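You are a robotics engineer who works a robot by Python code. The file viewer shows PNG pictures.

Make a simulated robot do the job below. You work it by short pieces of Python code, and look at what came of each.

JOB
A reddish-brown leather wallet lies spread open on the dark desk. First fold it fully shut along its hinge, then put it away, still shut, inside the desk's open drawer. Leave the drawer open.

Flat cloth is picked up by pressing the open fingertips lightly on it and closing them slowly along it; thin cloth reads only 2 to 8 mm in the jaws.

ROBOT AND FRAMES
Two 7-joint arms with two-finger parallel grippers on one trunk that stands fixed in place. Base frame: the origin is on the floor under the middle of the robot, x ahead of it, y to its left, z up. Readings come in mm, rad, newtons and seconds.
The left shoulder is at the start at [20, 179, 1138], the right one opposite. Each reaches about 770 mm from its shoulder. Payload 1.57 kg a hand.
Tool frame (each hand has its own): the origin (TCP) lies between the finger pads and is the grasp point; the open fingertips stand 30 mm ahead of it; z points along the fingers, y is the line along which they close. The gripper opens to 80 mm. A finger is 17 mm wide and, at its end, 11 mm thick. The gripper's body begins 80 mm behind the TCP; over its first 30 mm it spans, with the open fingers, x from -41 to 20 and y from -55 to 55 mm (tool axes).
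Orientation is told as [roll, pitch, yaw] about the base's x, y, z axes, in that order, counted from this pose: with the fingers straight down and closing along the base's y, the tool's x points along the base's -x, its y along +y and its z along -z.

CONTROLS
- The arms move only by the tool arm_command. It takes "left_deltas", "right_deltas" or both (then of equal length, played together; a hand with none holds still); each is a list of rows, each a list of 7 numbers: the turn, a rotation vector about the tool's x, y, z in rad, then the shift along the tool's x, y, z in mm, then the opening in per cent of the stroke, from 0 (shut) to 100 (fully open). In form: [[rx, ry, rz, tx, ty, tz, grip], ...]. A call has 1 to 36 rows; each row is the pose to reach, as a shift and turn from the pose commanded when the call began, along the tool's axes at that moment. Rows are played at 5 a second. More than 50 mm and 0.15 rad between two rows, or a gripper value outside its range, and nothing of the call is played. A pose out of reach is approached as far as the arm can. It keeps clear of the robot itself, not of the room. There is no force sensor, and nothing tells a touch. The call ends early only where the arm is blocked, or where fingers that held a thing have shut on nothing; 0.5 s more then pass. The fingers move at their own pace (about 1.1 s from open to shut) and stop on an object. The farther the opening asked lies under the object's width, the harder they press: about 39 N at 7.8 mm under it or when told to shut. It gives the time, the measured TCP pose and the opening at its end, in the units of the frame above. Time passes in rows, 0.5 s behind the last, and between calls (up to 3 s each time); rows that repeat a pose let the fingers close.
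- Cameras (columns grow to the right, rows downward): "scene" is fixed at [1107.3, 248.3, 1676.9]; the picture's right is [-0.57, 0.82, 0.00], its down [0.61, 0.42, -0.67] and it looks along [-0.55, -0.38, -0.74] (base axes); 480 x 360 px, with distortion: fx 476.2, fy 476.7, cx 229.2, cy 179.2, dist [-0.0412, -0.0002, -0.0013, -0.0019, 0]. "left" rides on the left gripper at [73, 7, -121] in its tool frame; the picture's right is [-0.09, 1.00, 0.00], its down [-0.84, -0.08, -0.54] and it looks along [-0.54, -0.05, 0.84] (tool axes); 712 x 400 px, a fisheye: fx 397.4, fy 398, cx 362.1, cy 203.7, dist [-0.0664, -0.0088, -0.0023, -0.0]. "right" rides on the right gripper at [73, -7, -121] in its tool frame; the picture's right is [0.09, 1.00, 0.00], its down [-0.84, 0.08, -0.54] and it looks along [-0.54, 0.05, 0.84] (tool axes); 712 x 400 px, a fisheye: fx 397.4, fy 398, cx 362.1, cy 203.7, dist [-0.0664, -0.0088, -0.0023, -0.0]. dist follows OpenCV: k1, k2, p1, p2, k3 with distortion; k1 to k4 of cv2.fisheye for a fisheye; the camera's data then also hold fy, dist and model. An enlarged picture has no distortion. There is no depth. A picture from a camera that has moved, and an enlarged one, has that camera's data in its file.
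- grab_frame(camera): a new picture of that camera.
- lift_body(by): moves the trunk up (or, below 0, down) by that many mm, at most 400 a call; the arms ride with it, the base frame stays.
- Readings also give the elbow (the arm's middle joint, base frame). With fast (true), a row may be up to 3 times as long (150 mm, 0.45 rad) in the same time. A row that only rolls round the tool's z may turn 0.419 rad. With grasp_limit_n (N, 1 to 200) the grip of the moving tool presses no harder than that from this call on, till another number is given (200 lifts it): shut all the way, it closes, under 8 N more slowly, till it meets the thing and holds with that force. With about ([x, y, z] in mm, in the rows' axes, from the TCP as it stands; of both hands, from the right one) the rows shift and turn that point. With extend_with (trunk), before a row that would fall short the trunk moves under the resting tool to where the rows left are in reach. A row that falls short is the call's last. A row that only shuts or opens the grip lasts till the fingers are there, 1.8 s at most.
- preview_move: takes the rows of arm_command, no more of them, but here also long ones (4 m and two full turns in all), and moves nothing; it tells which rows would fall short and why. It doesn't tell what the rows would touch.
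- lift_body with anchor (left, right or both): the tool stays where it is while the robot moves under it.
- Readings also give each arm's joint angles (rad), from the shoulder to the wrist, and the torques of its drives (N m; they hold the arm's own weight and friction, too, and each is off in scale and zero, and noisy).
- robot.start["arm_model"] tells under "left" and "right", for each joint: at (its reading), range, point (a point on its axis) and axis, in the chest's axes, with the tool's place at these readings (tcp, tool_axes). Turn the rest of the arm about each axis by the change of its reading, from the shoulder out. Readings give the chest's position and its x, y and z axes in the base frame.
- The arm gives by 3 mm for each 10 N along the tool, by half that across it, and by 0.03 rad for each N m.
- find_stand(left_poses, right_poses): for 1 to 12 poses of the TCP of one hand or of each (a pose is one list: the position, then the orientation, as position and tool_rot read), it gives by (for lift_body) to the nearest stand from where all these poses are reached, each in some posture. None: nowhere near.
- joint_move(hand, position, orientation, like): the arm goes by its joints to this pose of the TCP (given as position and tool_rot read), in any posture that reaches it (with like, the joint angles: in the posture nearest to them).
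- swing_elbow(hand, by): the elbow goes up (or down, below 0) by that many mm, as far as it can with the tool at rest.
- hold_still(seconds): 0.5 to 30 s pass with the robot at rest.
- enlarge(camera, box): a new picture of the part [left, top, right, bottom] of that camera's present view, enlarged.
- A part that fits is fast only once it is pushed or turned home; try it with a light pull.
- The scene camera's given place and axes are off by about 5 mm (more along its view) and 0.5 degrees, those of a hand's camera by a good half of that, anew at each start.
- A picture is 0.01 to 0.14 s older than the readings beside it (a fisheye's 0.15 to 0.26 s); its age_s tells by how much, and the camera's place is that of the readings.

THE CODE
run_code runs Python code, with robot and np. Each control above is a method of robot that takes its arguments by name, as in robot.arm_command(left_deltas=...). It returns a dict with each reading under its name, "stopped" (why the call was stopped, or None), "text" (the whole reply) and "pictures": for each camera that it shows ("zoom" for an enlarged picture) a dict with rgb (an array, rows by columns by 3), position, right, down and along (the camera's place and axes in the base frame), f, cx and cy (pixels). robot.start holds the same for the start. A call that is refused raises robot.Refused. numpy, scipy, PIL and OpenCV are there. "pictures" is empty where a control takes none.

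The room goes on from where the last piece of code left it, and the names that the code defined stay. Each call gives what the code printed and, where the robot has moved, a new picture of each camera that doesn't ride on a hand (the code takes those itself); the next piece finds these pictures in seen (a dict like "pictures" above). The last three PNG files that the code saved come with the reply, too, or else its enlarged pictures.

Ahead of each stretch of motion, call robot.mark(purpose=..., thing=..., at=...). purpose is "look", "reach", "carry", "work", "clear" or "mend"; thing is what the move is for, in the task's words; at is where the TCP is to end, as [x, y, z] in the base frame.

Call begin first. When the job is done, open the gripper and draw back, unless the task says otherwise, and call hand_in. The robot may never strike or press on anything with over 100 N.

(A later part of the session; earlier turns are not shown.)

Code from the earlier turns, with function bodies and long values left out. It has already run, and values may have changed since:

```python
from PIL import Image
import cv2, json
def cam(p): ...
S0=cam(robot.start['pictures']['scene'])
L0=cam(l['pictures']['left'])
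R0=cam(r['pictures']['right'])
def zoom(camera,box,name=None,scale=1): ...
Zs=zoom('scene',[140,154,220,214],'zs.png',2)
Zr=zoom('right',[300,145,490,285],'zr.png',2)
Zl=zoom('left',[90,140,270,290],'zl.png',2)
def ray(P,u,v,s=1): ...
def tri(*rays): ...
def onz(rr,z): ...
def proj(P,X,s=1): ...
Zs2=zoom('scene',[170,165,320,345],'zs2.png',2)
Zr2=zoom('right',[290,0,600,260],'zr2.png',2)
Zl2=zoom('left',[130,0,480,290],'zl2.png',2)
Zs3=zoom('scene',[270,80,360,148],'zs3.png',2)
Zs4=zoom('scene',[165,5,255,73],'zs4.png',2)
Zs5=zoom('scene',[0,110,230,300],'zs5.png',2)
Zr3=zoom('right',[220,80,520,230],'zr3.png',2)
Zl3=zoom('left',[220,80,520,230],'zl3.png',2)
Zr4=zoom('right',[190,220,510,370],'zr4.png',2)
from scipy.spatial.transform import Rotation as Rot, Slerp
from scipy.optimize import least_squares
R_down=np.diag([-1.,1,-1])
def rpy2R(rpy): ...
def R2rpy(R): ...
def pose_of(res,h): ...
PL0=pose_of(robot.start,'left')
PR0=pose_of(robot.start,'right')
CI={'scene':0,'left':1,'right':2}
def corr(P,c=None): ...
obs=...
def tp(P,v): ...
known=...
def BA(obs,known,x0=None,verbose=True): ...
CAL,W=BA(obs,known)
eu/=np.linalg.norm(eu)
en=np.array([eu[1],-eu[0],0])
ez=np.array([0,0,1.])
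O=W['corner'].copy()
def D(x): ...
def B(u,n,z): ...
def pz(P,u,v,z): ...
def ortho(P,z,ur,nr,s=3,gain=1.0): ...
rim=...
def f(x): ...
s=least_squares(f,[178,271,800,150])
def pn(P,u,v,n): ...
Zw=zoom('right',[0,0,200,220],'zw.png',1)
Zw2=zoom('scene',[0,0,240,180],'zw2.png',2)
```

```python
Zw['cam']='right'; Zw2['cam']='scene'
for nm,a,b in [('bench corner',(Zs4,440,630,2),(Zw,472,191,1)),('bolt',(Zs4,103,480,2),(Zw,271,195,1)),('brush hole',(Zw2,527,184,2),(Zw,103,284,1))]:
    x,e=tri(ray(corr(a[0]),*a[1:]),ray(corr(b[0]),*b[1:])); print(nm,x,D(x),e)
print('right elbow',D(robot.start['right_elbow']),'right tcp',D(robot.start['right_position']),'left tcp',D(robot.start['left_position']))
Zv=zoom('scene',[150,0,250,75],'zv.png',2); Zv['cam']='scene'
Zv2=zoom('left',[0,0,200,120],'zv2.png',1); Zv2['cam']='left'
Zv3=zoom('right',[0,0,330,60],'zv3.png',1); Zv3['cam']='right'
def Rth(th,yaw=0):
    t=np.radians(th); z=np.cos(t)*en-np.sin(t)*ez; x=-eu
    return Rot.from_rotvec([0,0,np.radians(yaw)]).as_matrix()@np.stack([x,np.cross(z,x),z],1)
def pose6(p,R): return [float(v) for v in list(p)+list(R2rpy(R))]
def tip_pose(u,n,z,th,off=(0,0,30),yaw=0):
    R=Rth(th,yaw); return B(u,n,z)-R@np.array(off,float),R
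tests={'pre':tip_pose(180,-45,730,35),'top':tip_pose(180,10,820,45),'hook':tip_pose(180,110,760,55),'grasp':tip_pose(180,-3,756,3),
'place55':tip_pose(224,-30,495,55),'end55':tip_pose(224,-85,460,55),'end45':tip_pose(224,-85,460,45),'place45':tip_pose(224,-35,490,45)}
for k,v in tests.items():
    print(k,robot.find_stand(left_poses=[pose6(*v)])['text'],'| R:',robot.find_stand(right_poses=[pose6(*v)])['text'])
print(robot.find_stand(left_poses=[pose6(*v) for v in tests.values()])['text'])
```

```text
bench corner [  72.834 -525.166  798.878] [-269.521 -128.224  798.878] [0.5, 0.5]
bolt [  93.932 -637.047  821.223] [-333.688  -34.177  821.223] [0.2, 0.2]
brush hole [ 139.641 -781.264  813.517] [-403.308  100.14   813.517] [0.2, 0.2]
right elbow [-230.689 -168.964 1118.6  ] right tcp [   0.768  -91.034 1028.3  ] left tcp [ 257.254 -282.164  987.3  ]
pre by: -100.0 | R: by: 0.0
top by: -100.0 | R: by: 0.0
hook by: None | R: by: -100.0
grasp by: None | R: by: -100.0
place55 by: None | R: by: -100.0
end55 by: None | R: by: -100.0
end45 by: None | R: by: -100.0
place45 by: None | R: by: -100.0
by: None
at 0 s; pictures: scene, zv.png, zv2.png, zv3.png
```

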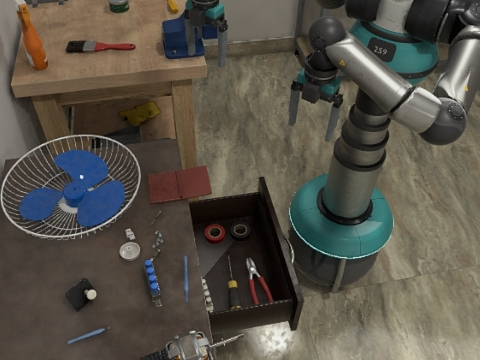

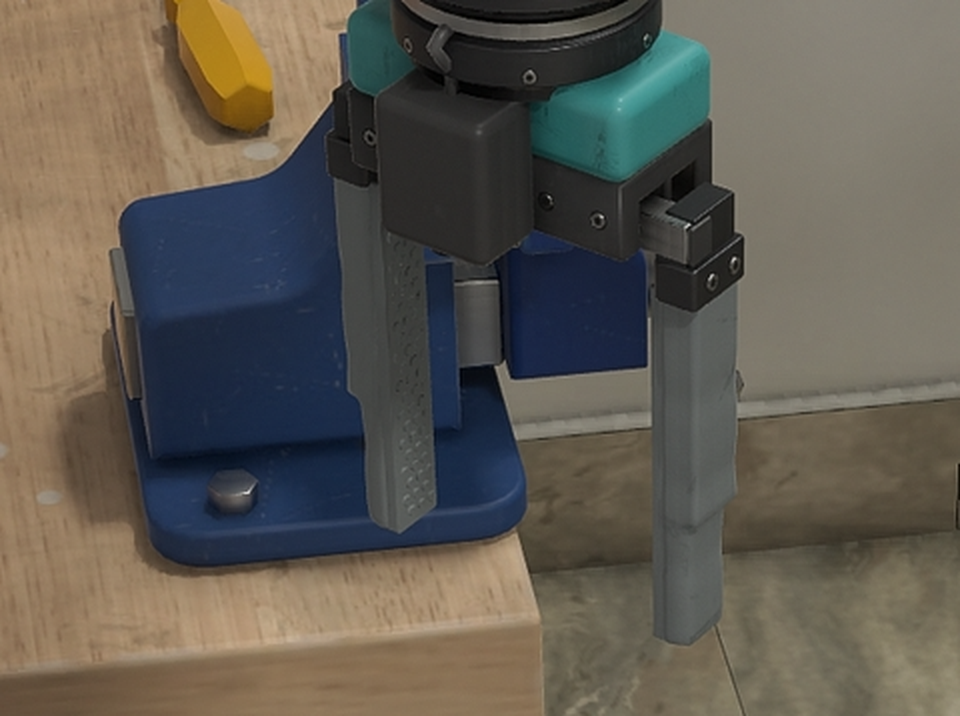

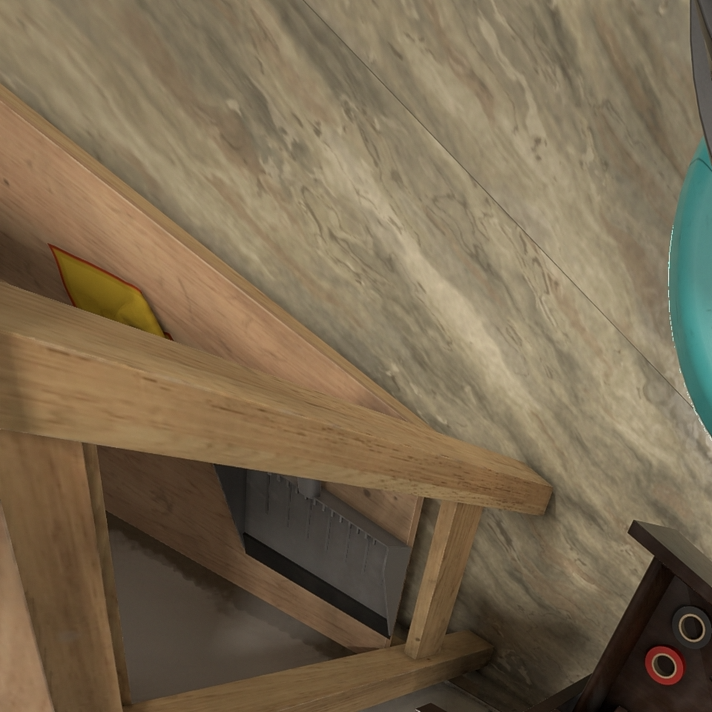

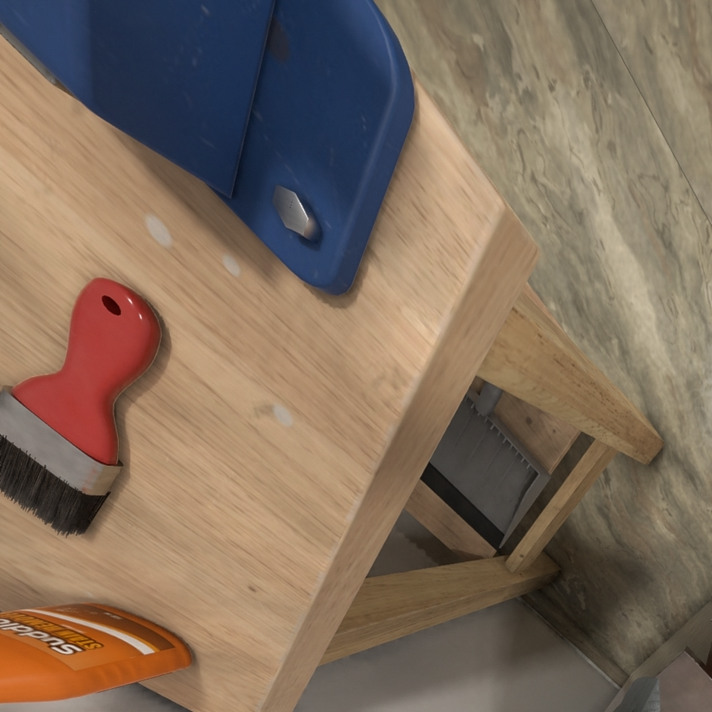

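```python
AM=robot.start['arm_model']
def fk(h,q,chest):
    m=AM[h]; R=np.eye(3); t=np.zeros(3); pts=[]
    for i in range(7):
        p=np.array(m['point'][i]); a=np.array(m['axis'][i]); a=a/np.linalg.norm(a)
        pts.append(R@p+t+chest)
        Ri=Rot.from_rotvec(a*(q[i]-m['at'][i])).as_matrix()
        t=t+R@(p-Ri@p); R=R@Ri
    TA=np.array(m['tool_axes']).T
    return R@np.array(m['tcp'])+t+chest, R@TA, pts
def ik(h,p,R,chest,q0,w=0.5,elz=None):
    rg=np.array(AM[h]['range'])
    def f(q):
        pp,RR,pts=fk(h,q,chest)
        o=np.r_[pp-p,300*Rot.from_matrix(RR@R.T).as_rotvec(),w*(q-q0)]
        if elz is not None: o=np.r_[o,0.05*(pts[3][2]-elz)]
        return o
    s=least_squares(f,np.clip(q0,rg[:,0]+1e-3,rg[:,1]-1e-3),bounds=(rg[:,0],rg[:,1]))
    return s.x,np.linalg.norm(s.fun[:6])
qR=np.array(robot.start['right_joint angles'])
flip=np.diag([-1.,-1,1])
for dz in (-100,-140):
  ch=np.array([-0.8,1.3,1137.3+dz])
  for F in (np.eye(3),flip):
    print('dz',dz,'flip',F[0,0]<0)
    q=qR.copy()
    if F[0,0]<0: q[6]+=1.5
    for k,(p,R) in tests.items():
        q,e=ik('right',p,R@F,ch,q)
        pts=fk('right',q,ch)[2]
        print('  ',k,q,round(e,1),'elbow',D(pts[3]).round(0),'wrist',D(pts[5]).round(0))
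```

```text
dz -100 flip False
   pre [ 0.85   0.801 -1.337  2.044  0.093 -1.877  0.284] 0.0 elbow [ -75. -156.  895.] wrist [ 180. -242.  868.]
   top [ 1.052  0.906 -1.09   1.991  0.506 -1.837  0.015] 0.0 elbow [ -86. -134.  950.] wrist [ 180. -160.  990.]
   hook [ 1.061  0.843 -1.045  1.425  0.641 -1.46  -0.294] 0.0 elbow [ -68. -134.  946.] wrist [180. -28. 957.]
   grasp [ 0.78   0.711 -1.512  1.769 -0.527 -1.903  0.351] 0.0 elbow [ -61. -173.  868.] wrist [ 180. -243.  769.]
   place55 [ 0.66   0.429 -1.229  1.07   0.192 -1.136  0.175] 0.0 elbow [  -5. -218.  825.] wrist [ 224. -168.  692.]
   end55 [ 0.578  0.352 -1.271  1.057  0.091 -1.156  0.301] 0.0 elbow [  -1. -245.  805.] wrist [ 224. -223.  657.]
   end45 [ 0.552  0.278 -1.343  0.969 -0.116 -1.2    0.467] 0.0 elbow [  11. -263.  796.] wrist [ 224. -255.  630.]
   place45 [ 0.622  0.364 -1.306  1.016 -0.039 -1.173  0.366] 0.0 elbow [   3. -236.  813.] wrist [ 224. -205.  660.]
dz -100 flip True
   pre [ 0.414  0.612 -0.784  2.044 -0.251 -1.844  3.002] 0.0 elbow [ -85. -221.  817.] wrist [ 180. -242.  868.]
   top [ 0.665  0.64  -0.534  1.991  0.131 -1.967  2.745] 0.0 elbow [ -57. -178.  862.] wrist [ 180. -160.  990.]
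   hook [ 0.775  0.613 -0.46   1.425  0.28  -1.611  2.546] 0.0 elbow [ -39. -166.  880.] wrist [180. -28. 957.]
   grasp [ 0.111  0.331 -0.513  1.768 -1.143 -1.344  3.002] 0.0 elbow [ -80. -315.  762.] wrist [ 180. -243.  768.]
   place55 [ 0.337  0.098 -0.297  1.07  -0.387 -1.087  2.771] 0.0 elbow [  10. -312.  772.] wrist [ 224. -168.  692.]
   end55 [ 0.246  0.037 -0.35   1.056 -0.499 -1.054  2.906] 0.0 elbow [   6. -343.  761.] wrist [ 224. -223.  657.]
   end45 [ 0.185 -0.161 -0.069  0.968 -1.022 -0.855  3.002] 0.0 elbow [  29. -389.  760.] wrist [ 224. -255.  630.]
   place45 [ 0.256 -0.11  -0.023  1.016 -0.886 -0.872  2.831] 0.0 elbow [  32. -364.  765.] wrist [ 224. -205.  660.]
dz -140 flip False
   pre [ 0.926  0.823 -1.304  2.124  0.172 -1.954  0.242] 0.0 elbow [ -73. -148.  872.] wrist [ 180. -242.  868.]
   top [ 1.132  0.903 -1.049  2.006  0.573 -1.912 -0.032] 0.0 elbow [ -81. -129.  925.] wrist [ 180. -160.  990.]
   hook [ 1.125  0.854 -1.016  1.457  0.675 -1.546 -0.332] 0.0 elbow [ -68. -129.  921.] wrist [180. -28. 957.]
   grasp [ 0.844  0.759 -1.494  1.895 -0.492 -1.952  0.266] 0.0 elbow [ -66. -162.  845.] wrist [ 180. -243.  769.]
   place55 [ 0.684  0.515 -1.211  1.27   0.233 -1.269  0.156] 0.0 elbow [ -22. -202.  797.] wrist [ 224. -168.  692.]
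   end55 [ 0.599  0.444 -1.258  1.279  0.133 -1.299  0.278] 0.0 elbow [ -19. -226.  775.] wrist [ 224. -223.  657.]
   end45 [ 0.572  0.383 -1.33   1.221 -0.072 -1.35   0.414] 0.0 elbow [ -10. -242.  765.] wrist [ 224. -255.  630.]
   place45 [ 0.644  0.46  -1.289  1.243  0.006 -1.311  0.318] 0.0 elbow [ -16. -217.  784.] wrist [ 224. -205.  660.]
dz -140 flip True
   pre [ 0.534  0.66  -0.823  2.123 -0.145 -1.958  3.002] 0.0 elbow [ -77. -198.  798.] wrist [ 180. -242.  868.]
   top [ 0.906  0.781 -0.741  2.006  0.38  -2.007  2.911] 0.0 elbow [ -66. -145.  878.] wrist [ 180. -160.  990.]
   hook [ 0.949  0.746 -0.693  1.457  0.487 -1.642  2.663] 0.0 elbow [ -53. -142.  883.] wrist [180. -28. 957.]
   grasp [ 0.288  0.539 -0.75   1.894 -0.929 -1.604  3.002] 0.0 elbow [ -90. -252.  754.] wrist [ 180. -243.  768.]
   place55 [ 0.366  0.261 -0.517  1.27  -0.188 -1.279  2.861] 0.0 elbow [ -17. -280.  740.] wrist [ 224. -168.  692.]
   end55 [ 0.27   0.203 -0.576  1.279 -0.293 -1.264  2.978] 0.0 elbow [ -22. -310.  726.] wrist [ 224. -223.  657.]
   end45 [ 0.165  0.04  -0.407  1.221 -0.695 -1.132  3.002] 0.0 elbow [ -10. -360.  714.] wrist [ 224. -255.  630.]
   place45 [ 0.245  0.096 -0.355  1.242 -0.586 -1.143  2.88 ] 0.0 elbow [  -7. -331.  722.] wrist [ 224. -205.  660.]
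at 0 s; pictures: none, as the robot has not moved
```

```python
from scipy.interpolate import CubicSpline, PchipInterpolator
CMD={'left':(PL0[0].copy(),R_down.copy()),'right':(PR0[0].copy(),R_down.copy())}
def rows_for(h,poses,grips):
    p0,R0_=CMD[h]; out=[]
    if np.isscalar(grips): grips=[grips]*len(poses)
    for (p,R),g in zip(poses,grips):
        out.append([float(v) for v in np.r_[Rot.from_matrix(R0_.T@R).as_rotvec(),R0_.T@(p-p0),g]])
    return out
def ease(N,a=0.3):
    t=np.linspace(0,1,2001); v=np.minimum(1,np.minimum(t,1-t)/a); v=np.sin(v*np.pi/2)
    s=np.cumsum(v); s=(s-s[0])/(s[-1]-s[0]); return np.interp(np.arange(1,N+1)/N,t,s)
def line(P0,P1,N,a=0.3):
    sl=Slerp([0,1],Rot.from_matrix([P0[1],P1[1]]))
    return [(P0[0]+(P1[0]-P0[0])*s,sl(s).as_matrix()) for s in ease(N,a)]
def steps(h,poses):
    P=[CMD[h]]+poses
    return max(np.linalg.norm(a[0]-b[0]) for a,b in zip(P,P[1:])), max(Rot.from_matrix(a[1].T@b[1]).magnitude() for a,b in zip(P,P[1:]))
def report(res,h='right'):
    p,R=pose_of(res,h)
    print('t',res['clock'],'stopped',res['stopped'],'gap',res[h+'_finger_gap'])
    print(' tip(u,n,z)',D(p+30*R[:,2]),'err(u,n,z)',D(p)-D(CMD[h][0]),'rot err',Rot.from_matrix(CMD[h][1].T@R).as_rotvec())
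    print(' q',res[h+'_joint angles'],'tau',res[h+'_joint torques'],'elbow',D(res[h+'_elbow']),'chest',res['chest position'])
def go(right=None,grip=0,left=None,lgrip=100,**kw):
    global LAST
    a={}
    if right: a['right_deltas']=rows_for('right',right,grip)
    if left: a['left_deltas']=rows_for('left',left,lgrip)
    res=robot.arm_command(**a,**kw)
    if right: CMD['right']=right[-1]
    if left: CMD['left']=left[-1]
    LAST=res; report(res)
    if res['stopped']: print(res['text'])
    return res
PRE=tip_pose(180,-85,735,35)
Lside=(np.array([320.,170,987.3]),R_down)
print(robot.preview_move(left_deltas=rows_for('left',line(CMD['left'],Lside,10),100))['text'])
# offline check of the right approach from the lowered trunk
ch=np.array([-0.8,1.3,1037.3]); q=qR.copy()
st=(CMD['right'][0]-100*ez,CMD['right'][1])
Lp=line((CMD['left'][0]-100*ez,R_down),(Lside[0]-100*ez,R_down),9); Lp+= [Lp[-1]]*5
for (p,R),(pl,_) in zip(line(st,PRE,14),Lp):
    q,e=ik('right',p,R,ch,q); pts=fk('right',q,ch)[2]
    print(D(p+30*R[:,2]).round(0),q,round(e,1),'elbow',D(pts[3]).round(0),'wrist',D(pts[5]).round(0),'left',D(pl).round(0))
```

```text
every row is in reach
[  4. -91. 895.] [ 0.756  1.43  -0.324  2.054  1.669 -2.007  0.563] 0.0 elbow [-227. -171. 1019.] wrist [   5.  -95. 1135.] left [ 263. -289.  887.]
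[ 12. -90. 887.] [ 0.785  1.398 -0.374  2.096  1.609 -2.007  0.569] 0.0 elbow [-220. -167. 1013.] wrist [  17. -105. 1126.] left [ 278. -306.  887.]
[ 24. -90. 874.] [ 0.825  1.352 -0.453  2.154  1.514 -2.007  0.575] 0.0 elbow [-210. -161. 1005.] wrist [  35. -121. 1112.] left [ 297. -329.  887.]
[ 39. -89. 859.] [ 0.868  1.297 -0.559  2.214  1.395 -2.007  0.581] 0.0 elbow [-196. -155.  995.] wrist [  55. -139. 1093.] left [ 317. -352.  887.]
[ 55. -88. 844.] [ 0.912  1.241 -0.682  2.264  1.264 -2.007  0.584] 0.0 elbow [-181. -149.  987.] wrist [  75. -159. 1072.] left [ 337. -375.  887.]
[ 71. -87. 829.] [ 0.954  1.184 -0.818  2.301  1.127 -2.007  0.587] 0.0 elbow [-165. -144.  979.] wrist [  94. -178. 1050.] left [ 357. -398.  887.]
[ 88. -87. 814.] [ 0.994  1.126 -0.962  2.321  0.984 -2.007  0.587] 0.0 elbow [-148. -140.  971.] wrist [ 111. -197. 1026.] left [ 376. -421.  887.]
[104. -86. 799.] [ 1.029  1.064 -1.108  2.325  0.839 -2.007  0.585] 0.0 elbow [-130. -137.  964.] wrist [ 126. -215. 1000.] left [ 391. -439.  887.]
[121. -85. 784.] [ 1.055  0.999 -1.249  2.312  0.695 -2.007  0.579] 0.0 elbow [-111. -135.  956.] wrist [ 141. -232.  973.] left [ 397. -445.  887.]
[138. -85. 770.] [ 1.068  0.931 -1.375  2.281  0.554 -2.007  0.568] 0.0 elbow [ -92. -135.  948.] wrist [ 154. -248.  945.] left [ 397. -445.  887.]
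[154. -85. 756.] [ 1.063  0.862 -1.474  2.235  0.419 -2.007  0.545] 0.0 elbow [ -74. -137.  937.] wrist [ 165. -262.  918.] left [ 397. -445.  887.]
[168. -85. 745.] [ 1.058  0.806 -1.552  2.186  0.314 -2.002  0.525] 0.0 elbow [ -60. -140.  929.] wrist [ 173. -273.  894.] left [ 397. -445.  887.]
[177. -85. 738.] [ 1.054  0.769 -1.601  2.149  0.249 -1.996  0.513] 0.0 elbow [ -50. -142.  923.] wrist [ 178. -279.  878.] left [ 397. -445.  887.]
[180. -85. 735.] [ 1.053  0.756 -1.618  2.135  0.228 -1.994  0.509] 0.0 elbow [ -47. -143.  922.] wrist [ 180. -282.  873.] left [ 397. -445.  887.]
at 0 s; pictures: scene
```

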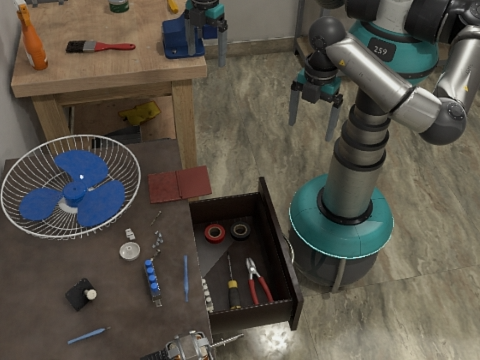

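```python
ch=np.array([-0.8,1.3,1137.3]); q=qR.copy()
for yaw in (0,15):
    q=qR.copy()
    PRE=tip_pose(180,-85,735,35,yaw=yaw)
    for (p,R) in line(CMD['right'],PRE,14)[1::2]+[tip_pose(180,-45,730,35,yaw=yaw),tip_pose(180,-35,795,40,yaw=yaw),tip_pose(180,10,820,45,yaw=yaw),tip_pose(180,110,760,45),tip_pose(180,60,760,45),tip_pose(180,-50,790,20),tip_pose(180,-50,756,3),tip_pose(180,-3,756,3)]:
        q,e=ik('right',p,R,ch,q); pts=fk('right',q,ch)[2]
        print(D(p+30*R[:,2]).round(0),q,round(e,1),'elbow',D(pts[3]).round(0),'wrist',D(pts[5]).round(0))
    P=line(CMD['right'],PRE,14)+[tip_pose(180,-45,730,35,yaw=yaw),tip_pose(180,-35,795,40,yaw=yaw),tip_pose(180,10,820,45,yaw=yaw),tip_pose(180,110,760,45),tip_pose(180,60,760,45),tip_pose(180,-50,790,20),tip_pose(180,-50,756,3),tip_pose(180,-3,756,3)]
    Lp=line(CMD['left'],Lside,9); Lp+=[Lp[-1]]*(len(P)-9)
    print(robot.preview_move(right_deltas=rows_for('right',P,0),left_deltas=rows_for('left',Lp,100))['text'])
```

```text
[ 12. -90. 980.] [ 0.727  1.399 -0.336  2.103  1.595 -1.991  0.566] 0.0 elbow [-222. -168. 1111.] wrist [  17. -105. 1220.]
[ 39. -89. 937.] [ 0.71   1.279 -0.466  2.228  1.325 -1.979  0.57 ] 0.0 elbow [-199. -159. 1081.] wrist [  55. -139. 1171.]
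[ 71. -87. 888.] [ 0.694  1.132 -0.678  2.296  0.962 -1.983  0.544] 0.0 elbow [-168. -155. 1044.] wrist [  94. -178. 1109.]
[104. -86. 840.] [ 0.68   0.989 -0.929  2.268  0.578 -1.965  0.491] 0.0 elbow [-136. -160. 1009.] wrist [ 126. -215. 1041.]
[138. -85. 793.] [ 0.671  0.849 -1.172  2.139  0.232 -1.908  0.441] 0.0 elbow [-105. -170.  978.] wrist [ 154. -248.  968.]
[168. -85. 752.] [ 0.665  0.721 -1.354  1.951 -0.015 -1.832  0.42 ] 0.0 elbow [ -76. -184.  954.] wrist [ 173. -273.  901.]
[180. -85. 735.] [ 0.661  0.665 -1.416  1.856 -0.1   -1.796  0.419] 0.0 elbow [ -64. -191.  945.] wrist [ 180. -282.  873.]
[180. -45. 730.] [ 0.691  0.702 -1.393  1.763 -0.065 -1.668  0.394] 0.0 elbow [ -69. -183.  955.] wrist [ 180. -242.  868.]
[180. -35. 795.] [ 0.793  0.804 -1.284  1.948  0.142 -1.747  0.264] 0.0 elbow [ -81. -161.  988.] wrist [ 180. -219.  949.]
[180.  10. 820.] [ 0.876  0.868 -1.186  1.866  0.332 -1.64   0.122] 0.0 elbow [ -89. -149. 1012.] wrist [ 180. -160.  990.]
[180. 110. 760.] [ 0.891  0.774 -1.199  1.336  0.326 -1.223 -0.019] 0.0 elbow [ -63. -152. 1003.] wrist [180. -60. 930.]
[180.  60. 760.] [ 0.836  0.809 -1.213  1.555  0.28  -1.371  0.089] 0.0 elbow [ -78. -155.  997.] wrist [ 180. -110.  930.]
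[180. -50. 790.] [ 0.689  0.675 -1.442  1.844 -0.326 -1.882  0.371] 0.0 elbow [ -63. -187.  951.] wrist [ 180. -276.  872.]
[180. -50. 756.] [ 0.625  0.504 -1.595  1.446 -0.596 -1.892  0.565] 0.0 elbow [ -33. -219.  919.] wrist [ 180. -290.  769.]
[180.  -3. 756.] [ 0.667  0.538 -1.57   1.353 -0.561 -1.758  0.592] 0.0 elbow [ -34. -208.  929.] wrist [ 180. -243.  769.]
every row is in reach
[ 12. -90. 980.] [ 0.713  1.416 -0.329  2.109  1.601 -1.969  0.546] 0.0 elbow [-225. -170. 1114.] wrist [  15. -106. 1220.]
[ 39. -88. 937.] [ 0.666  1.328 -0.437  2.25   1.336 -1.911  0.514] 0.0 elbow [-210. -164. 1089.] wrist [  47. -142. 1170.]
[ 71. -86. 888.] [ 0.622  1.204 -0.625  2.344  0.962 -1.875  0.457] 0.0 elbow [-187. -161. 1053.] wrist [  77. -181. 1108.]
[104. -85. 840.] [ 0.579  1.08  -0.857  2.343  0.546 -1.822  0.371] 0.0 elbow [-165. -166. 1017.] wrist [  99. -217. 1040.]
[137. -84. 793.] [ 0.541  0.961 -1.086  2.24   0.154 -1.723  0.288] 0.0 elbow [-144. -177.  984.] wrist [ 116. -248.  967.]
[168. -85. 752.] [ 0.518  0.857 -1.255  2.072 -0.139 -1.604  0.245] 0.0 elbow [-126. -189.  958.] wrist [ 126. -268.  900.]
[180. -85. 735.] [ 0.512  0.813 -1.314  1.986 -0.244 -1.551  0.239] 0.0 elbow [-118. -195.  949.] wrist [ 129. -275.  873.]
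[180. -45. 730.] [ 0.547  0.848 -1.287  1.888 -0.194 -1.421  0.229] 0.0 elbow [-121. -187.  960.] wrist [ 129. -235.  868.]
[180. -35. 795.] [ 0.664  0.952 -1.19   2.067  0.077 -1.504  0.081] 0.0 elbow [-130. -166.  994.] wrist [ 132. -213.  949.]
[180.  10. 820.] [ 0.769  1.006 -1.104  1.971  0.326 -1.41  -0.075] 0.0 elbow [-133. -154. 1019.] wrist [ 136. -154.  990.]
[180. 110. 760.] [ 0.836  0.757 -1.104  1.336  0.287 -1.237 -0.065] 0.0 elbow [ -64. -157.  993.] wrist [180. -60. 930.]
[180.  60. 760.] [ 0.774  0.791 -1.118  1.555  0.242 -1.384  0.04 ] 0.0 elbow [ -79. -162.  987.] wrist [ 180. -110.  930.]
[180. -50. 790.] [ 0.623  0.666 -1.357  1.844 -0.381 -1.863  0.315] 0.0 elbow [ -69. -195.  941.] wrist [ 180. -276.  872.]
[180. -50. 756.] [ 0.572  0.504 -1.513  1.446 -0.661 -1.863  0.523] 0.0 elbow [ -40. -226.  912.] wrist [ 180. -290.  769.]
[180.  -3. 756.] [ 0.616  0.536 -1.486  1.353 -0.623 -1.732  0.553] 0.0 elbow [ -40. -214.  923.] wrist [ 180. -243.  769.]
every row is in reach
at 0 s; pictures: scene
```

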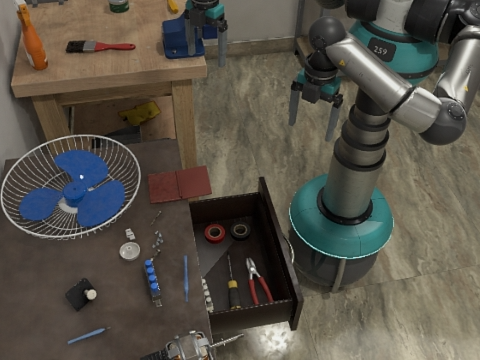

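```python
PRE=tip_pose(180,-85,733,35)
P=line(CMD['right'],PRE,16)
Lp=line(CMD['left'],Lside,10); Lp+=[Lp[-1]]*(len(P)-10)
print(steps('right',P),steps('left',Lp))
robot.mark(purpose='reach',thing="wallet's overhanging half",at=[float(v) for v in PRE[0]])
res=go(P,[max(0,100-12.5*(i+1)) for i in range(16)],Lp,100)
print(res['text']); print(res['pictures'].keys())
def snap(camera,name=None):
    p=dict(robot.grab_frame(camera=camera)['pictures'][camera]); p['cam']=camera
    if name: Image.fromarray(p['rgb']).save(name)
    return p
def zm(camera,box,name=None,scale=2):
    z=zoom(camera,box,name,scale); z['cam']=camera; return z
R1=snap('right','r1.png')
Z1=zm('scene',[135,140,255,230],'z1.png')
```

```text
(np.float64(26.484817204979667), 0.09754075321485238) (np.float64(27.43618226080983), 0.0)
t 3.7 stopped None gap 0.0
 tip(u,n,z) [180.604 -86.041 733.67 ] err(u,n,z) [ 0.509 -1.025  0.693] rot err [-0.001 -0.003 -0.002]
 q [0.719, 0.663, -1.501, 1.854, -0.058, -1.801, 0.475] tau [8.9, 1.44, 4.25, 2.31, -0.45, -0.34, 0.09] elbow [ -56.816 -182.659  950.1  ] chest [0.4, 0.1, 1137.6]
clock: 3.7
left_position: [319.8, 170.3, 986.8]
left_tool_rot: [0.0, 0.0, -0.001]
left_finger_gap: 80.0
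left_joint angles: [1.548, 0.991, -1.316, 2.199, 1.702, -1.77, 1.22]
left_joint torques: [8.05, 1.11, 5.69, -0.02, 0.08, 0.01, -0.07]
left_elbow: [201.5, 411.1, 1140.8]
right_position: [403.6, -219.5, 750.9]
right_tool_rot: [-0.959, 0.0, 0.789]
right_finger_gap: 0.0
right_joint angles: [0.719, 0.663, -1.501, 1.854, -0.058, -1.801, 0.475]
right_joint torques: [8.9, 1.44, 4.25, 2.31, -0.45, -0.34, 0.09]
right_elbow: [184.8, -336.3, 950.1]
left joints allow a turn about the tool's z of: [4.189, -1.745]
right joints allow a turn about the tool's z of: [3.491, -4.189]
trunk travel left (down, up): [-191.0, 379.0]
chest position: [0.4, 0.1, 1137.6]
chest axes: [[1.0, 0.0, 0.0], [0.0, 1.0, 0.0], [0.0, 0.0, 1.0]]
dict_keys([])
at 4 s; pictures: scene, r1.png, z1.png
```

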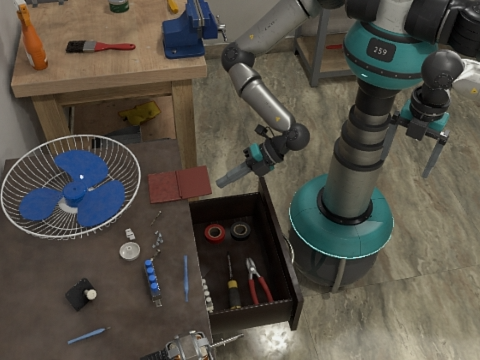

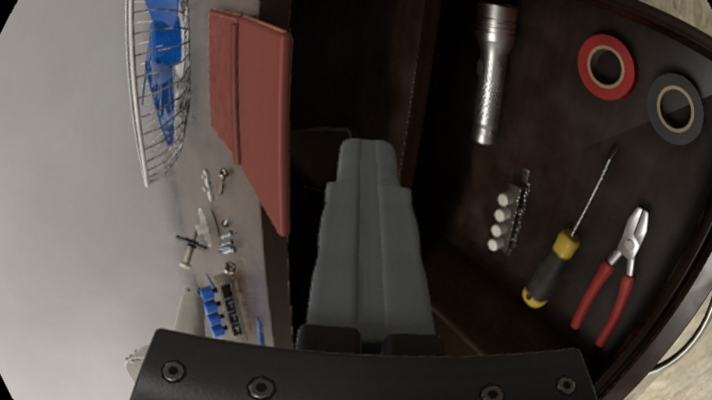

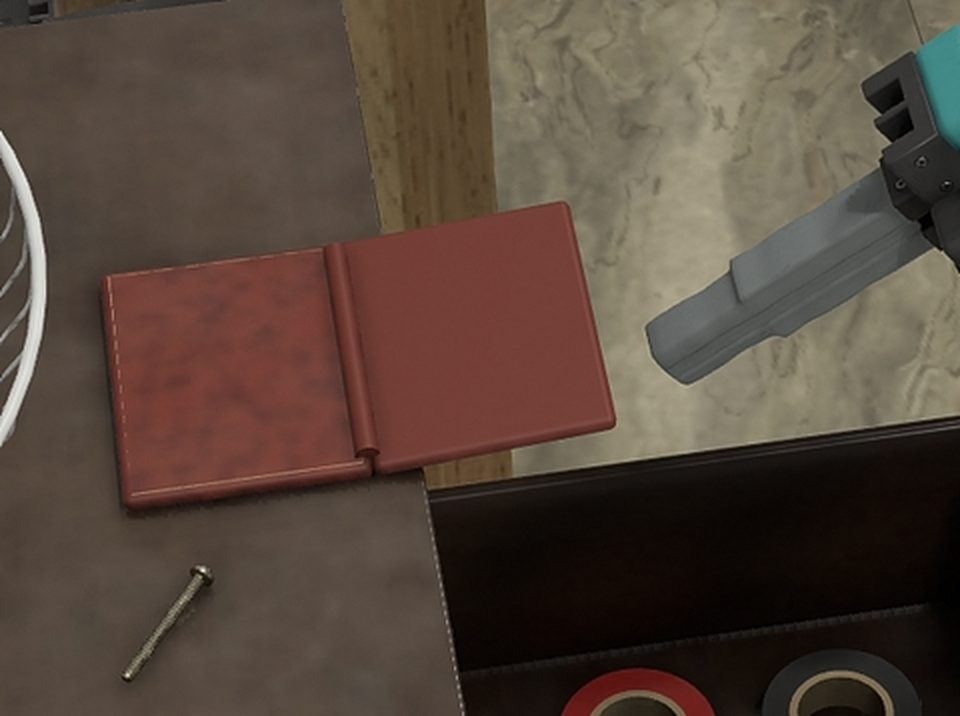

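```python
PR1=pose_of(LAST,'right')
Z1a=zm('right',[180,0,420,245],'z1a.png')
Z1b=zm('right',[300,115,440,255],'z1b.png')
Z1c=zm('right',[440,0,712,300],'z1c.png')
for n in ('A','B','C','D','Hf','Hn','screw'): print(n,proj(corr(Z1a),W[n],2))
for n in ('red','black','plier','b1','b2','b3','b4','sdtip'): print(n,proj(corr(Z1c),W[n],2))
print(proj(corr(Z1),[tp(PR1,[-8,0,29.5]),tp(CMD['right'],[-8,0,29.5])],2))
```

```text
A [[242.662 110.185]]
B [[338.02  798.258]]
C [[715.849 291.648]]
D [[ 726.781 1326.737]]
Hf [[416.506 205.087]]
Hn [[488.772 987.235]]
screw [[ 413.582 1035.689]]
red [[666.904 946.458]]
black [[871.382 996.518]]
plier [[ 700.312 1266.902]]
b1 [[ 438.    1189.802]]
b2 [[ 432.293 1213.419]]
b3 [[ 426.997 1235.442]]
b4 [[ 421.426 1256.924]]
sdtip [[ 670.095 1093.187]]
[[669.352 373.389]
 [665.833 373.828]]
at 4 s; pictures: z1a.png, z1b.png, z1c.png
```

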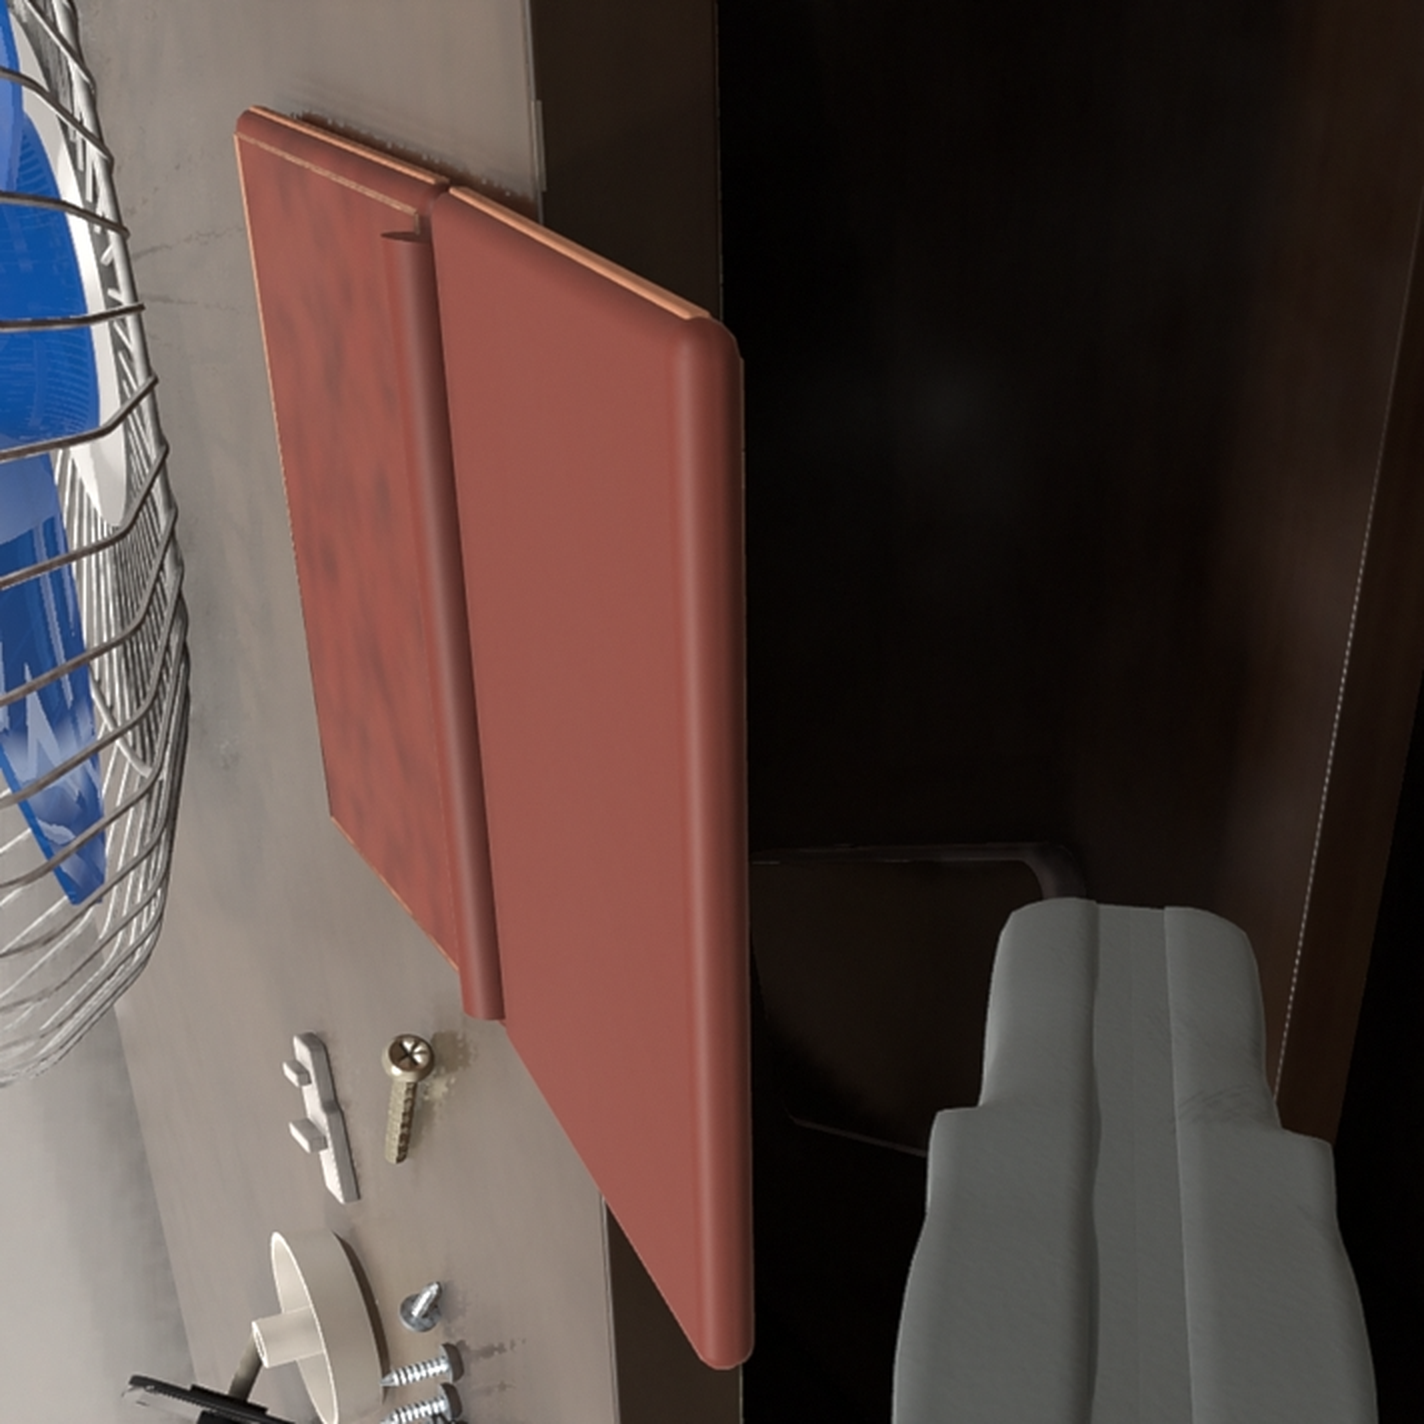

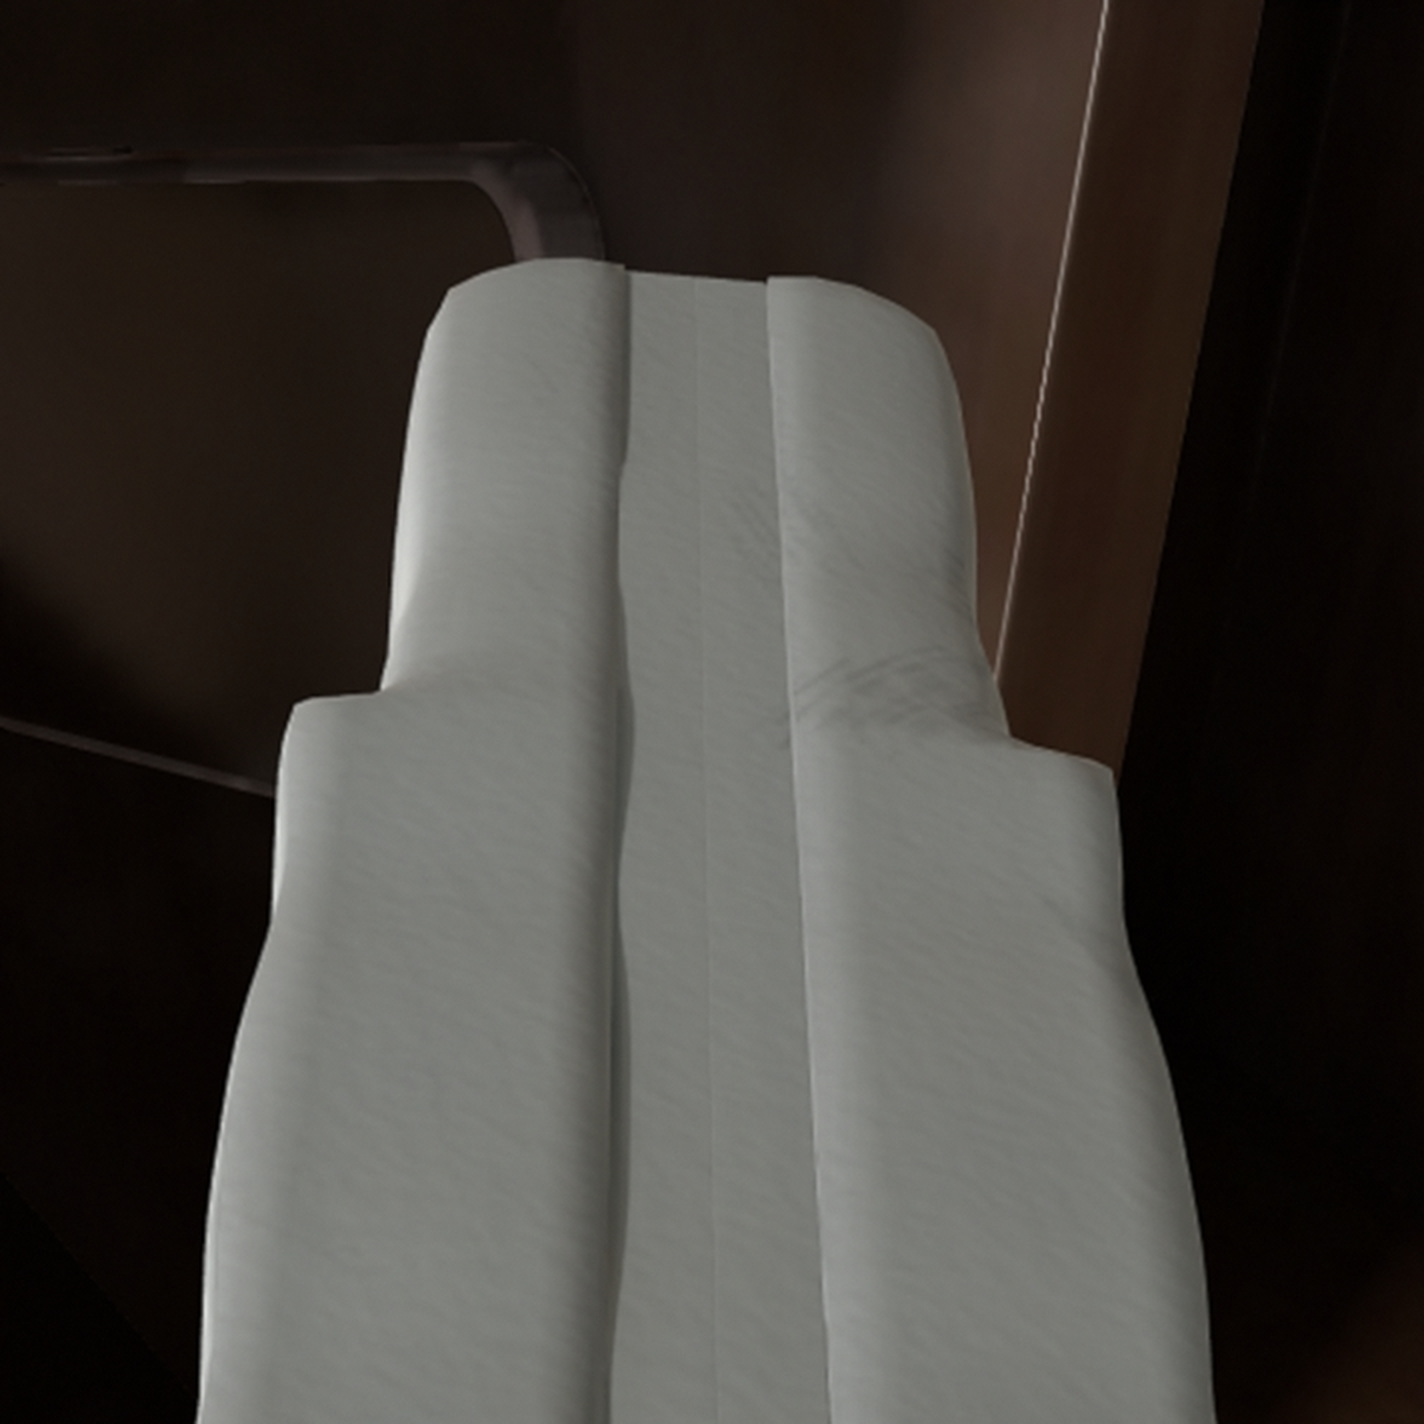

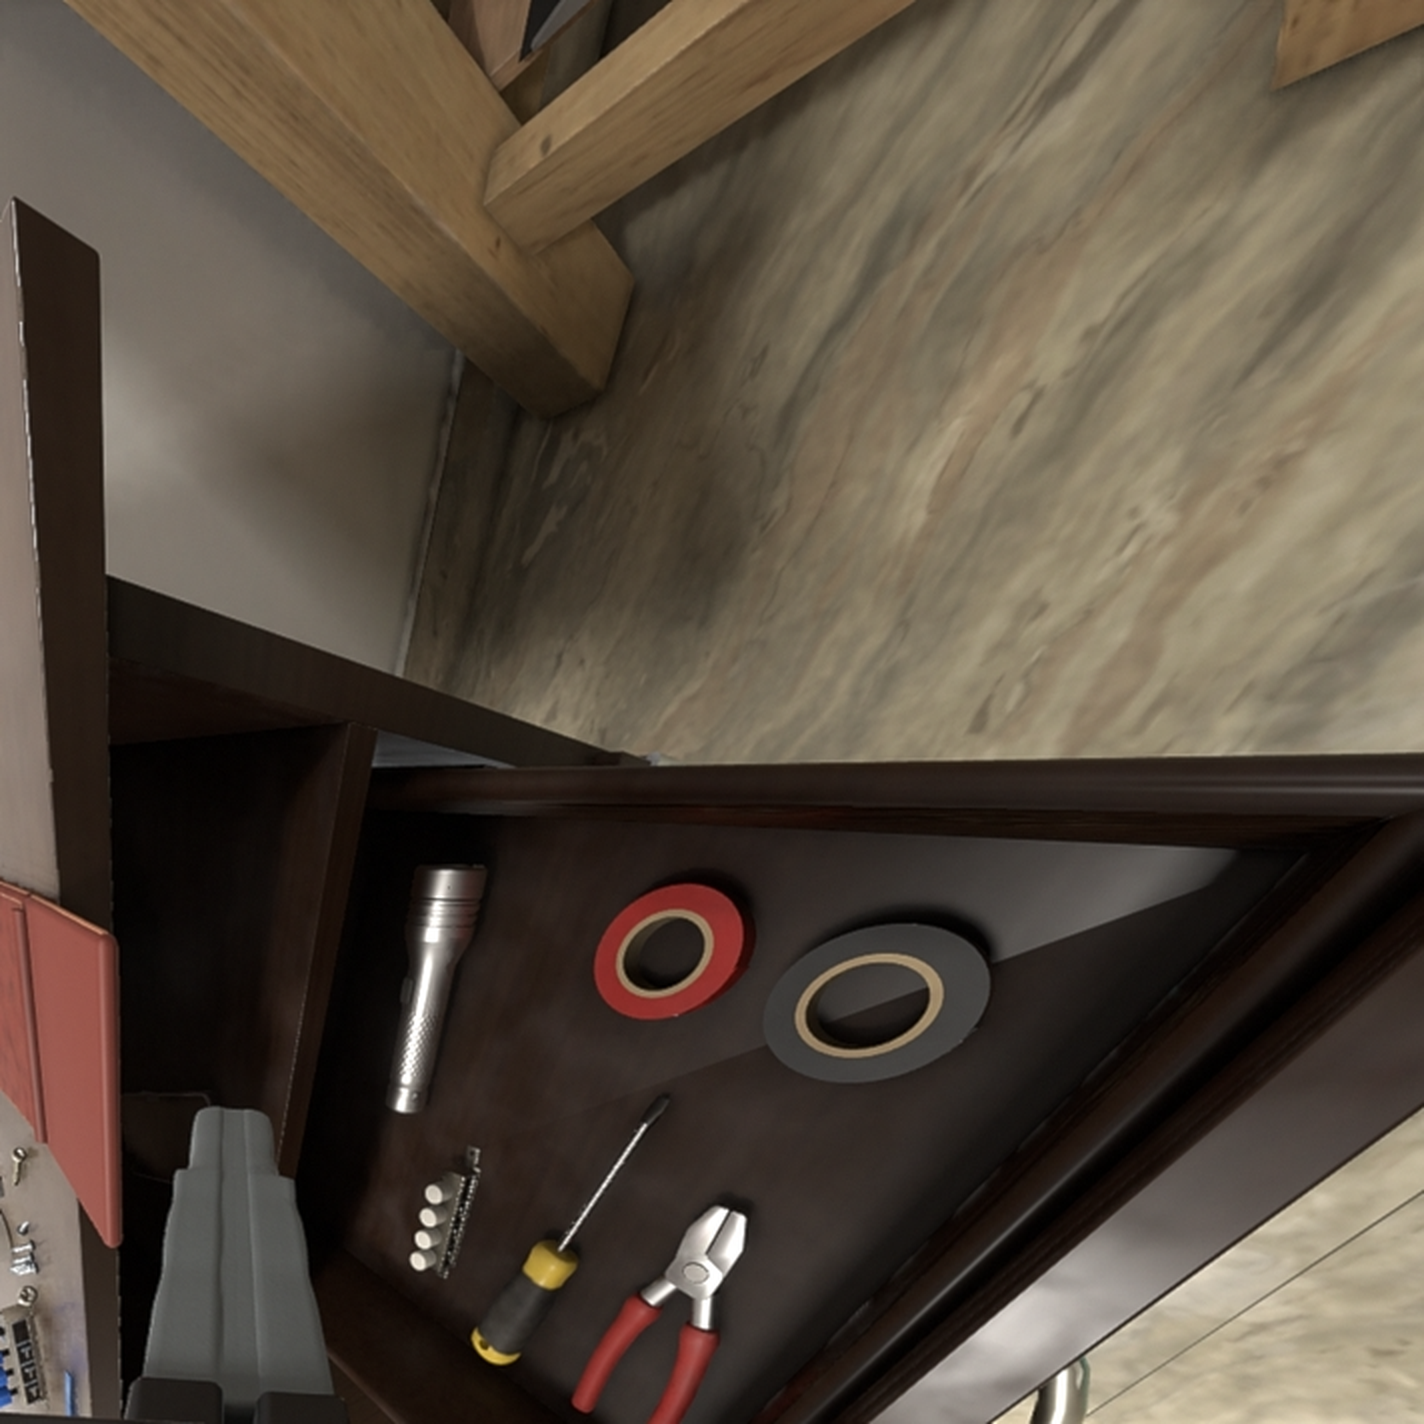

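```python
for n,o in {'A':(Z1a,236,136),'B':(Z1a,332,818),'screw':(Z1a,408,1057),'Hf':(Z1a,408,238),'Hn':(Z1a,483,1016),
 'red':(Z1c,664,953),'black':(Z1c,869,1005),'plier':(Z1c,696,1273),'b1':(Z1c,435,1194),'b2':(Z1c,429,1218),'b3':(Z1c,424,1240),'b4':(Z1c,419,1261),'sdtip':(Z1c,666,1098),'corner':(Z1c,14,197)}.items():
    obs[n].append(o)
known.append((Z1b,697,277,PR1,[1,0]))
CAL,W=BA(obs,known)
eu=W['dno']-W['dfo']; eu[2]=0; eu/=np.linalg.norm(eu); print(eu)
eu=np.array([1,1,0])/np.sqrt(2); en=np.array([1,-1,0])/np.sqrt(2)
for n in W: print(n,D(W[n]),tri(*[ray(corr(P),u,v,2) for P,u,v in obs[n]])[1])
# desk edge line from all views
ed=[(Zs,483,0),(Zs,512,180),(Zs,576,540),(Zs,603,714),(Zr,105,0),(Zr,560,490),(Zr,925,880),(Zr,1420,1402),(Zl,0,281),(Zl,445,525),(Zl,1253,973),(Zl,1420,1068),(Z1a,528,0),(Z1a,541,215),(Z1a,606,1210),(Z1a,620,1420)]
def f(x):
    o=[]
    for P,u,v in ed:
        c,d=ray(corr(P),u,v,2); m=np.cross(d,eu); o.append((B(0,*x)-c)@m/np.linalg.norm(m))
    return o
s=least_squares(f,[0,748]); print('edge',s.x,np.round(s.fun,1))
print('under',pn(Z1a,717,0,s.x[0]),pn(Z1a,742,1400,s.x[0]))
# finger profile
for uv,xx in [((697,277),8),((560,259),7),((450,288),5),((425,335),4),((400,480),4),((383,690),4),((295,705),6),((272,920),6),((215,1150),6),((930,325),5),((965,430),4),((1010,740),4),((1112,770),6),((1195,1200),6)]:
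    c,d=ray(corr(Z1b),*uv,2); c=PR1[1].T@(c-PR1[0]); d=PR1[1].T@d; print(uv,c+d*(xx-c[0])/d[0])
print('wallet bottom/edges', pz(Zs,90,262,752),pz(Zs,126,590,752),pz(Zr,145,795,753),pz(Zs,796,150,758),pz(Zs,863,460,758))
```

```text
[[-2.465  1.981 10.127  0.01   0.017 -0.006]
 [-2.66  -0.066 -0.774 -0.002  0.012  0.   ]
 [-3.136 -1.635  1.435 -0.006 -0.     0.007]] [ 7.852 41.052 29.615] cost 49.33710940086833 214
[-0.754  0.282 -0.965  0.227 -0.776  0.508 -0.324 -0.423 -0.467 -0.41   0.271 -0.13  -1.096  2.905 -1.066  2.241 -1.172  2.175 -0.832  1.068  0.461
  0.414  0.045 -0.788 -0.556  0.342 -0.661 -1.086  0.092 -7.874 -0.616  0.495  1.447  1.193  2.105 -0.758 -1.064 -0.026 -0.309 -0.405  2.416  0.004
 -1.254 -0.654  0.574 -1.122 -0.023  1.402 -0.148  2.103 -0.385]
[0.708 0.706 0.   ]
A [134.626  88.804 755.393] [0.2, 0.4, 0.1, 0.4]
B [228.557  89.59  755.5  ] [0.2, 0.2, 0.1]
C [132.376 -62.569 760.275] [0.3, 0.2, 0.3]
D [229.172 -62.456 761.697] [0.0, 0.0]
Hf [136.537  15.067 757.751] [0.6, 0.4, 1.1, 0.5]
Hn [226.868  14.501 758.54 ] [0.5, 0.4, 0.4]
screw [262.148  70.453 753.776] [0.3, 0.2, 0.2]
red [139.218 -84.475 468.886] [0.6, 0.2, 0.7, 0.5]
black [ 144.101 -164.337  468.105] [0.3, 0.1, 0.5, 0.7]
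plier [ 287.6   -169.774  464.149] [0.3, 0.7, 0.8, 0.1]
dfo [  50.975 -252.696  595.752] [0.4, 0.4, 0.2]
dfi [  50.926 -237.967  596.876] [0.2, 0.3, 0.2]
dno [ 478.935 -252.125  596.424] [0.2, 0.2]
dni [ 478.937 -238.169  596.807] [0.8, 0.8]
b1 [314.793 -21.218 487.335] [0.9, 1.2, 0.5, 0.3]
b2 [334.689 -23.18  487.67 ] [0.2, 1.1, 1.1, 0.1]
b3 [354.382 -24.87  487.107] [0.3, 0.9, 0.7, 0.1]
b4 [373.879 -26.804 487.514] [0.2, 0.7, 0.4, 0.3]
sdtip [ 208.733 -113.51   454.603] [0.9, 0.9, 0.4, 0.5]
floor [ 176.637 -406.194    0.861] [0.5, 0.5]
blue1 [397.122  26.531 752.748] [0.2, 0.0, 0.2]
blue2 [512.06   38.371 754.001] [0.0, 0.0]
screw2 [376.563  85.626 756.06 ] [0.1, 0.3, 0.2]
corner [  2.193  -1.142 748.812] [0.5, 1.0, 1.0]
hub [178.666 271.091 785.245] [0.9, 0.9]
knob [367.086 148.733 772.05 ] [0.4, 0.4]
edge [ -1.802 750.15 ] [ 0.8  0.2  0.3 -0.5  1.  -0.  -0.6 -0.7  0.2  0.3 -0.4 -1.   0.4  0.3  0.1  0.1]
under [113.039  -1.802 730.476] [290.554  -1.802 730.952]
(697, 277) [ 8.    -0.085 26.123]
(560, 259) [ 7.    -5.597 29.105]
(450, 288) [  5.    -10.03   29.833]
(425, 335) [  4.    -10.9    27.235]
(400, 480) [  4.    -11.298  14.105]
(383, 690) [  4.    -11.123  -1.905]
(295, 705) [  6.    -13.919  -6.771]
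(272, 920) [  6.    -13.706 -19.818]
(215, 1150) [  6.    -14.415 -31.661]
(930, 325) [ 5.    10.029 29.9  ]
(965, 430) [ 4.    11.07  22.254]
(1010, 740) [ 4.    10.854 -2.178]
(1112, 770) [ 6.    13.629 -7.114]
(1195, 1200) [  6.     13.512 -30.89 ]
wallet bottom/edges [134.962  91.902 752.   ] [229.301  91.669 752.   ] [131.854  90.545 753.   ] [134.038 -64.476 758.   ] [226.202 -63.994 758.   ]
at 4 s; pictures: none, as the robot has not moved
```

```python
def camM(P): 
    M=np.stack([P['right'],P['down'],P['along']],1); U,_,Vt=np.linalg.svd(M); return U@Vt
for P,T in ((R0,PR0),(R1,PR1),(R1,CMD['right']),(L0,PL0)):
    print(T[1].T@(P['position']-T[0]), Rot.from_matrix(T[1].T@camM(P)).as_rotvec().round(4).tolist())
print(fk('right',robot.start['right_joint angles'],np.array([0,0,1137.5]))[0],PR0[0])
print(fk('right',LAST['right_joint angles'],np.array([0,0,1137.5]))[0],PR1[0],CMD['right'][0])
```

```text
[  74.505   -5.225 -121.5  ] [-0.4612, -0.4237, 1.4341]
[  72.201   -5.361 -121.899] [-0.4618, -0.4246, 1.4348]
[  72.066   -5.615 -122.901] [-0.4653, -0.4259, 1.4323]
[  75.109    8.625 -120.5  ] [-0.4315, -0.4762, 1.6112]
[ 290.444 -359.659 1027.719] [ 290.3 -360.4 1028.3]
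[ 403.065 -218.363  750.119] [ 403.6 -219.5  750.9] [ 403.964 -220.585  750.207]
at 4 s; pictures: none, as the robot has not moved
```

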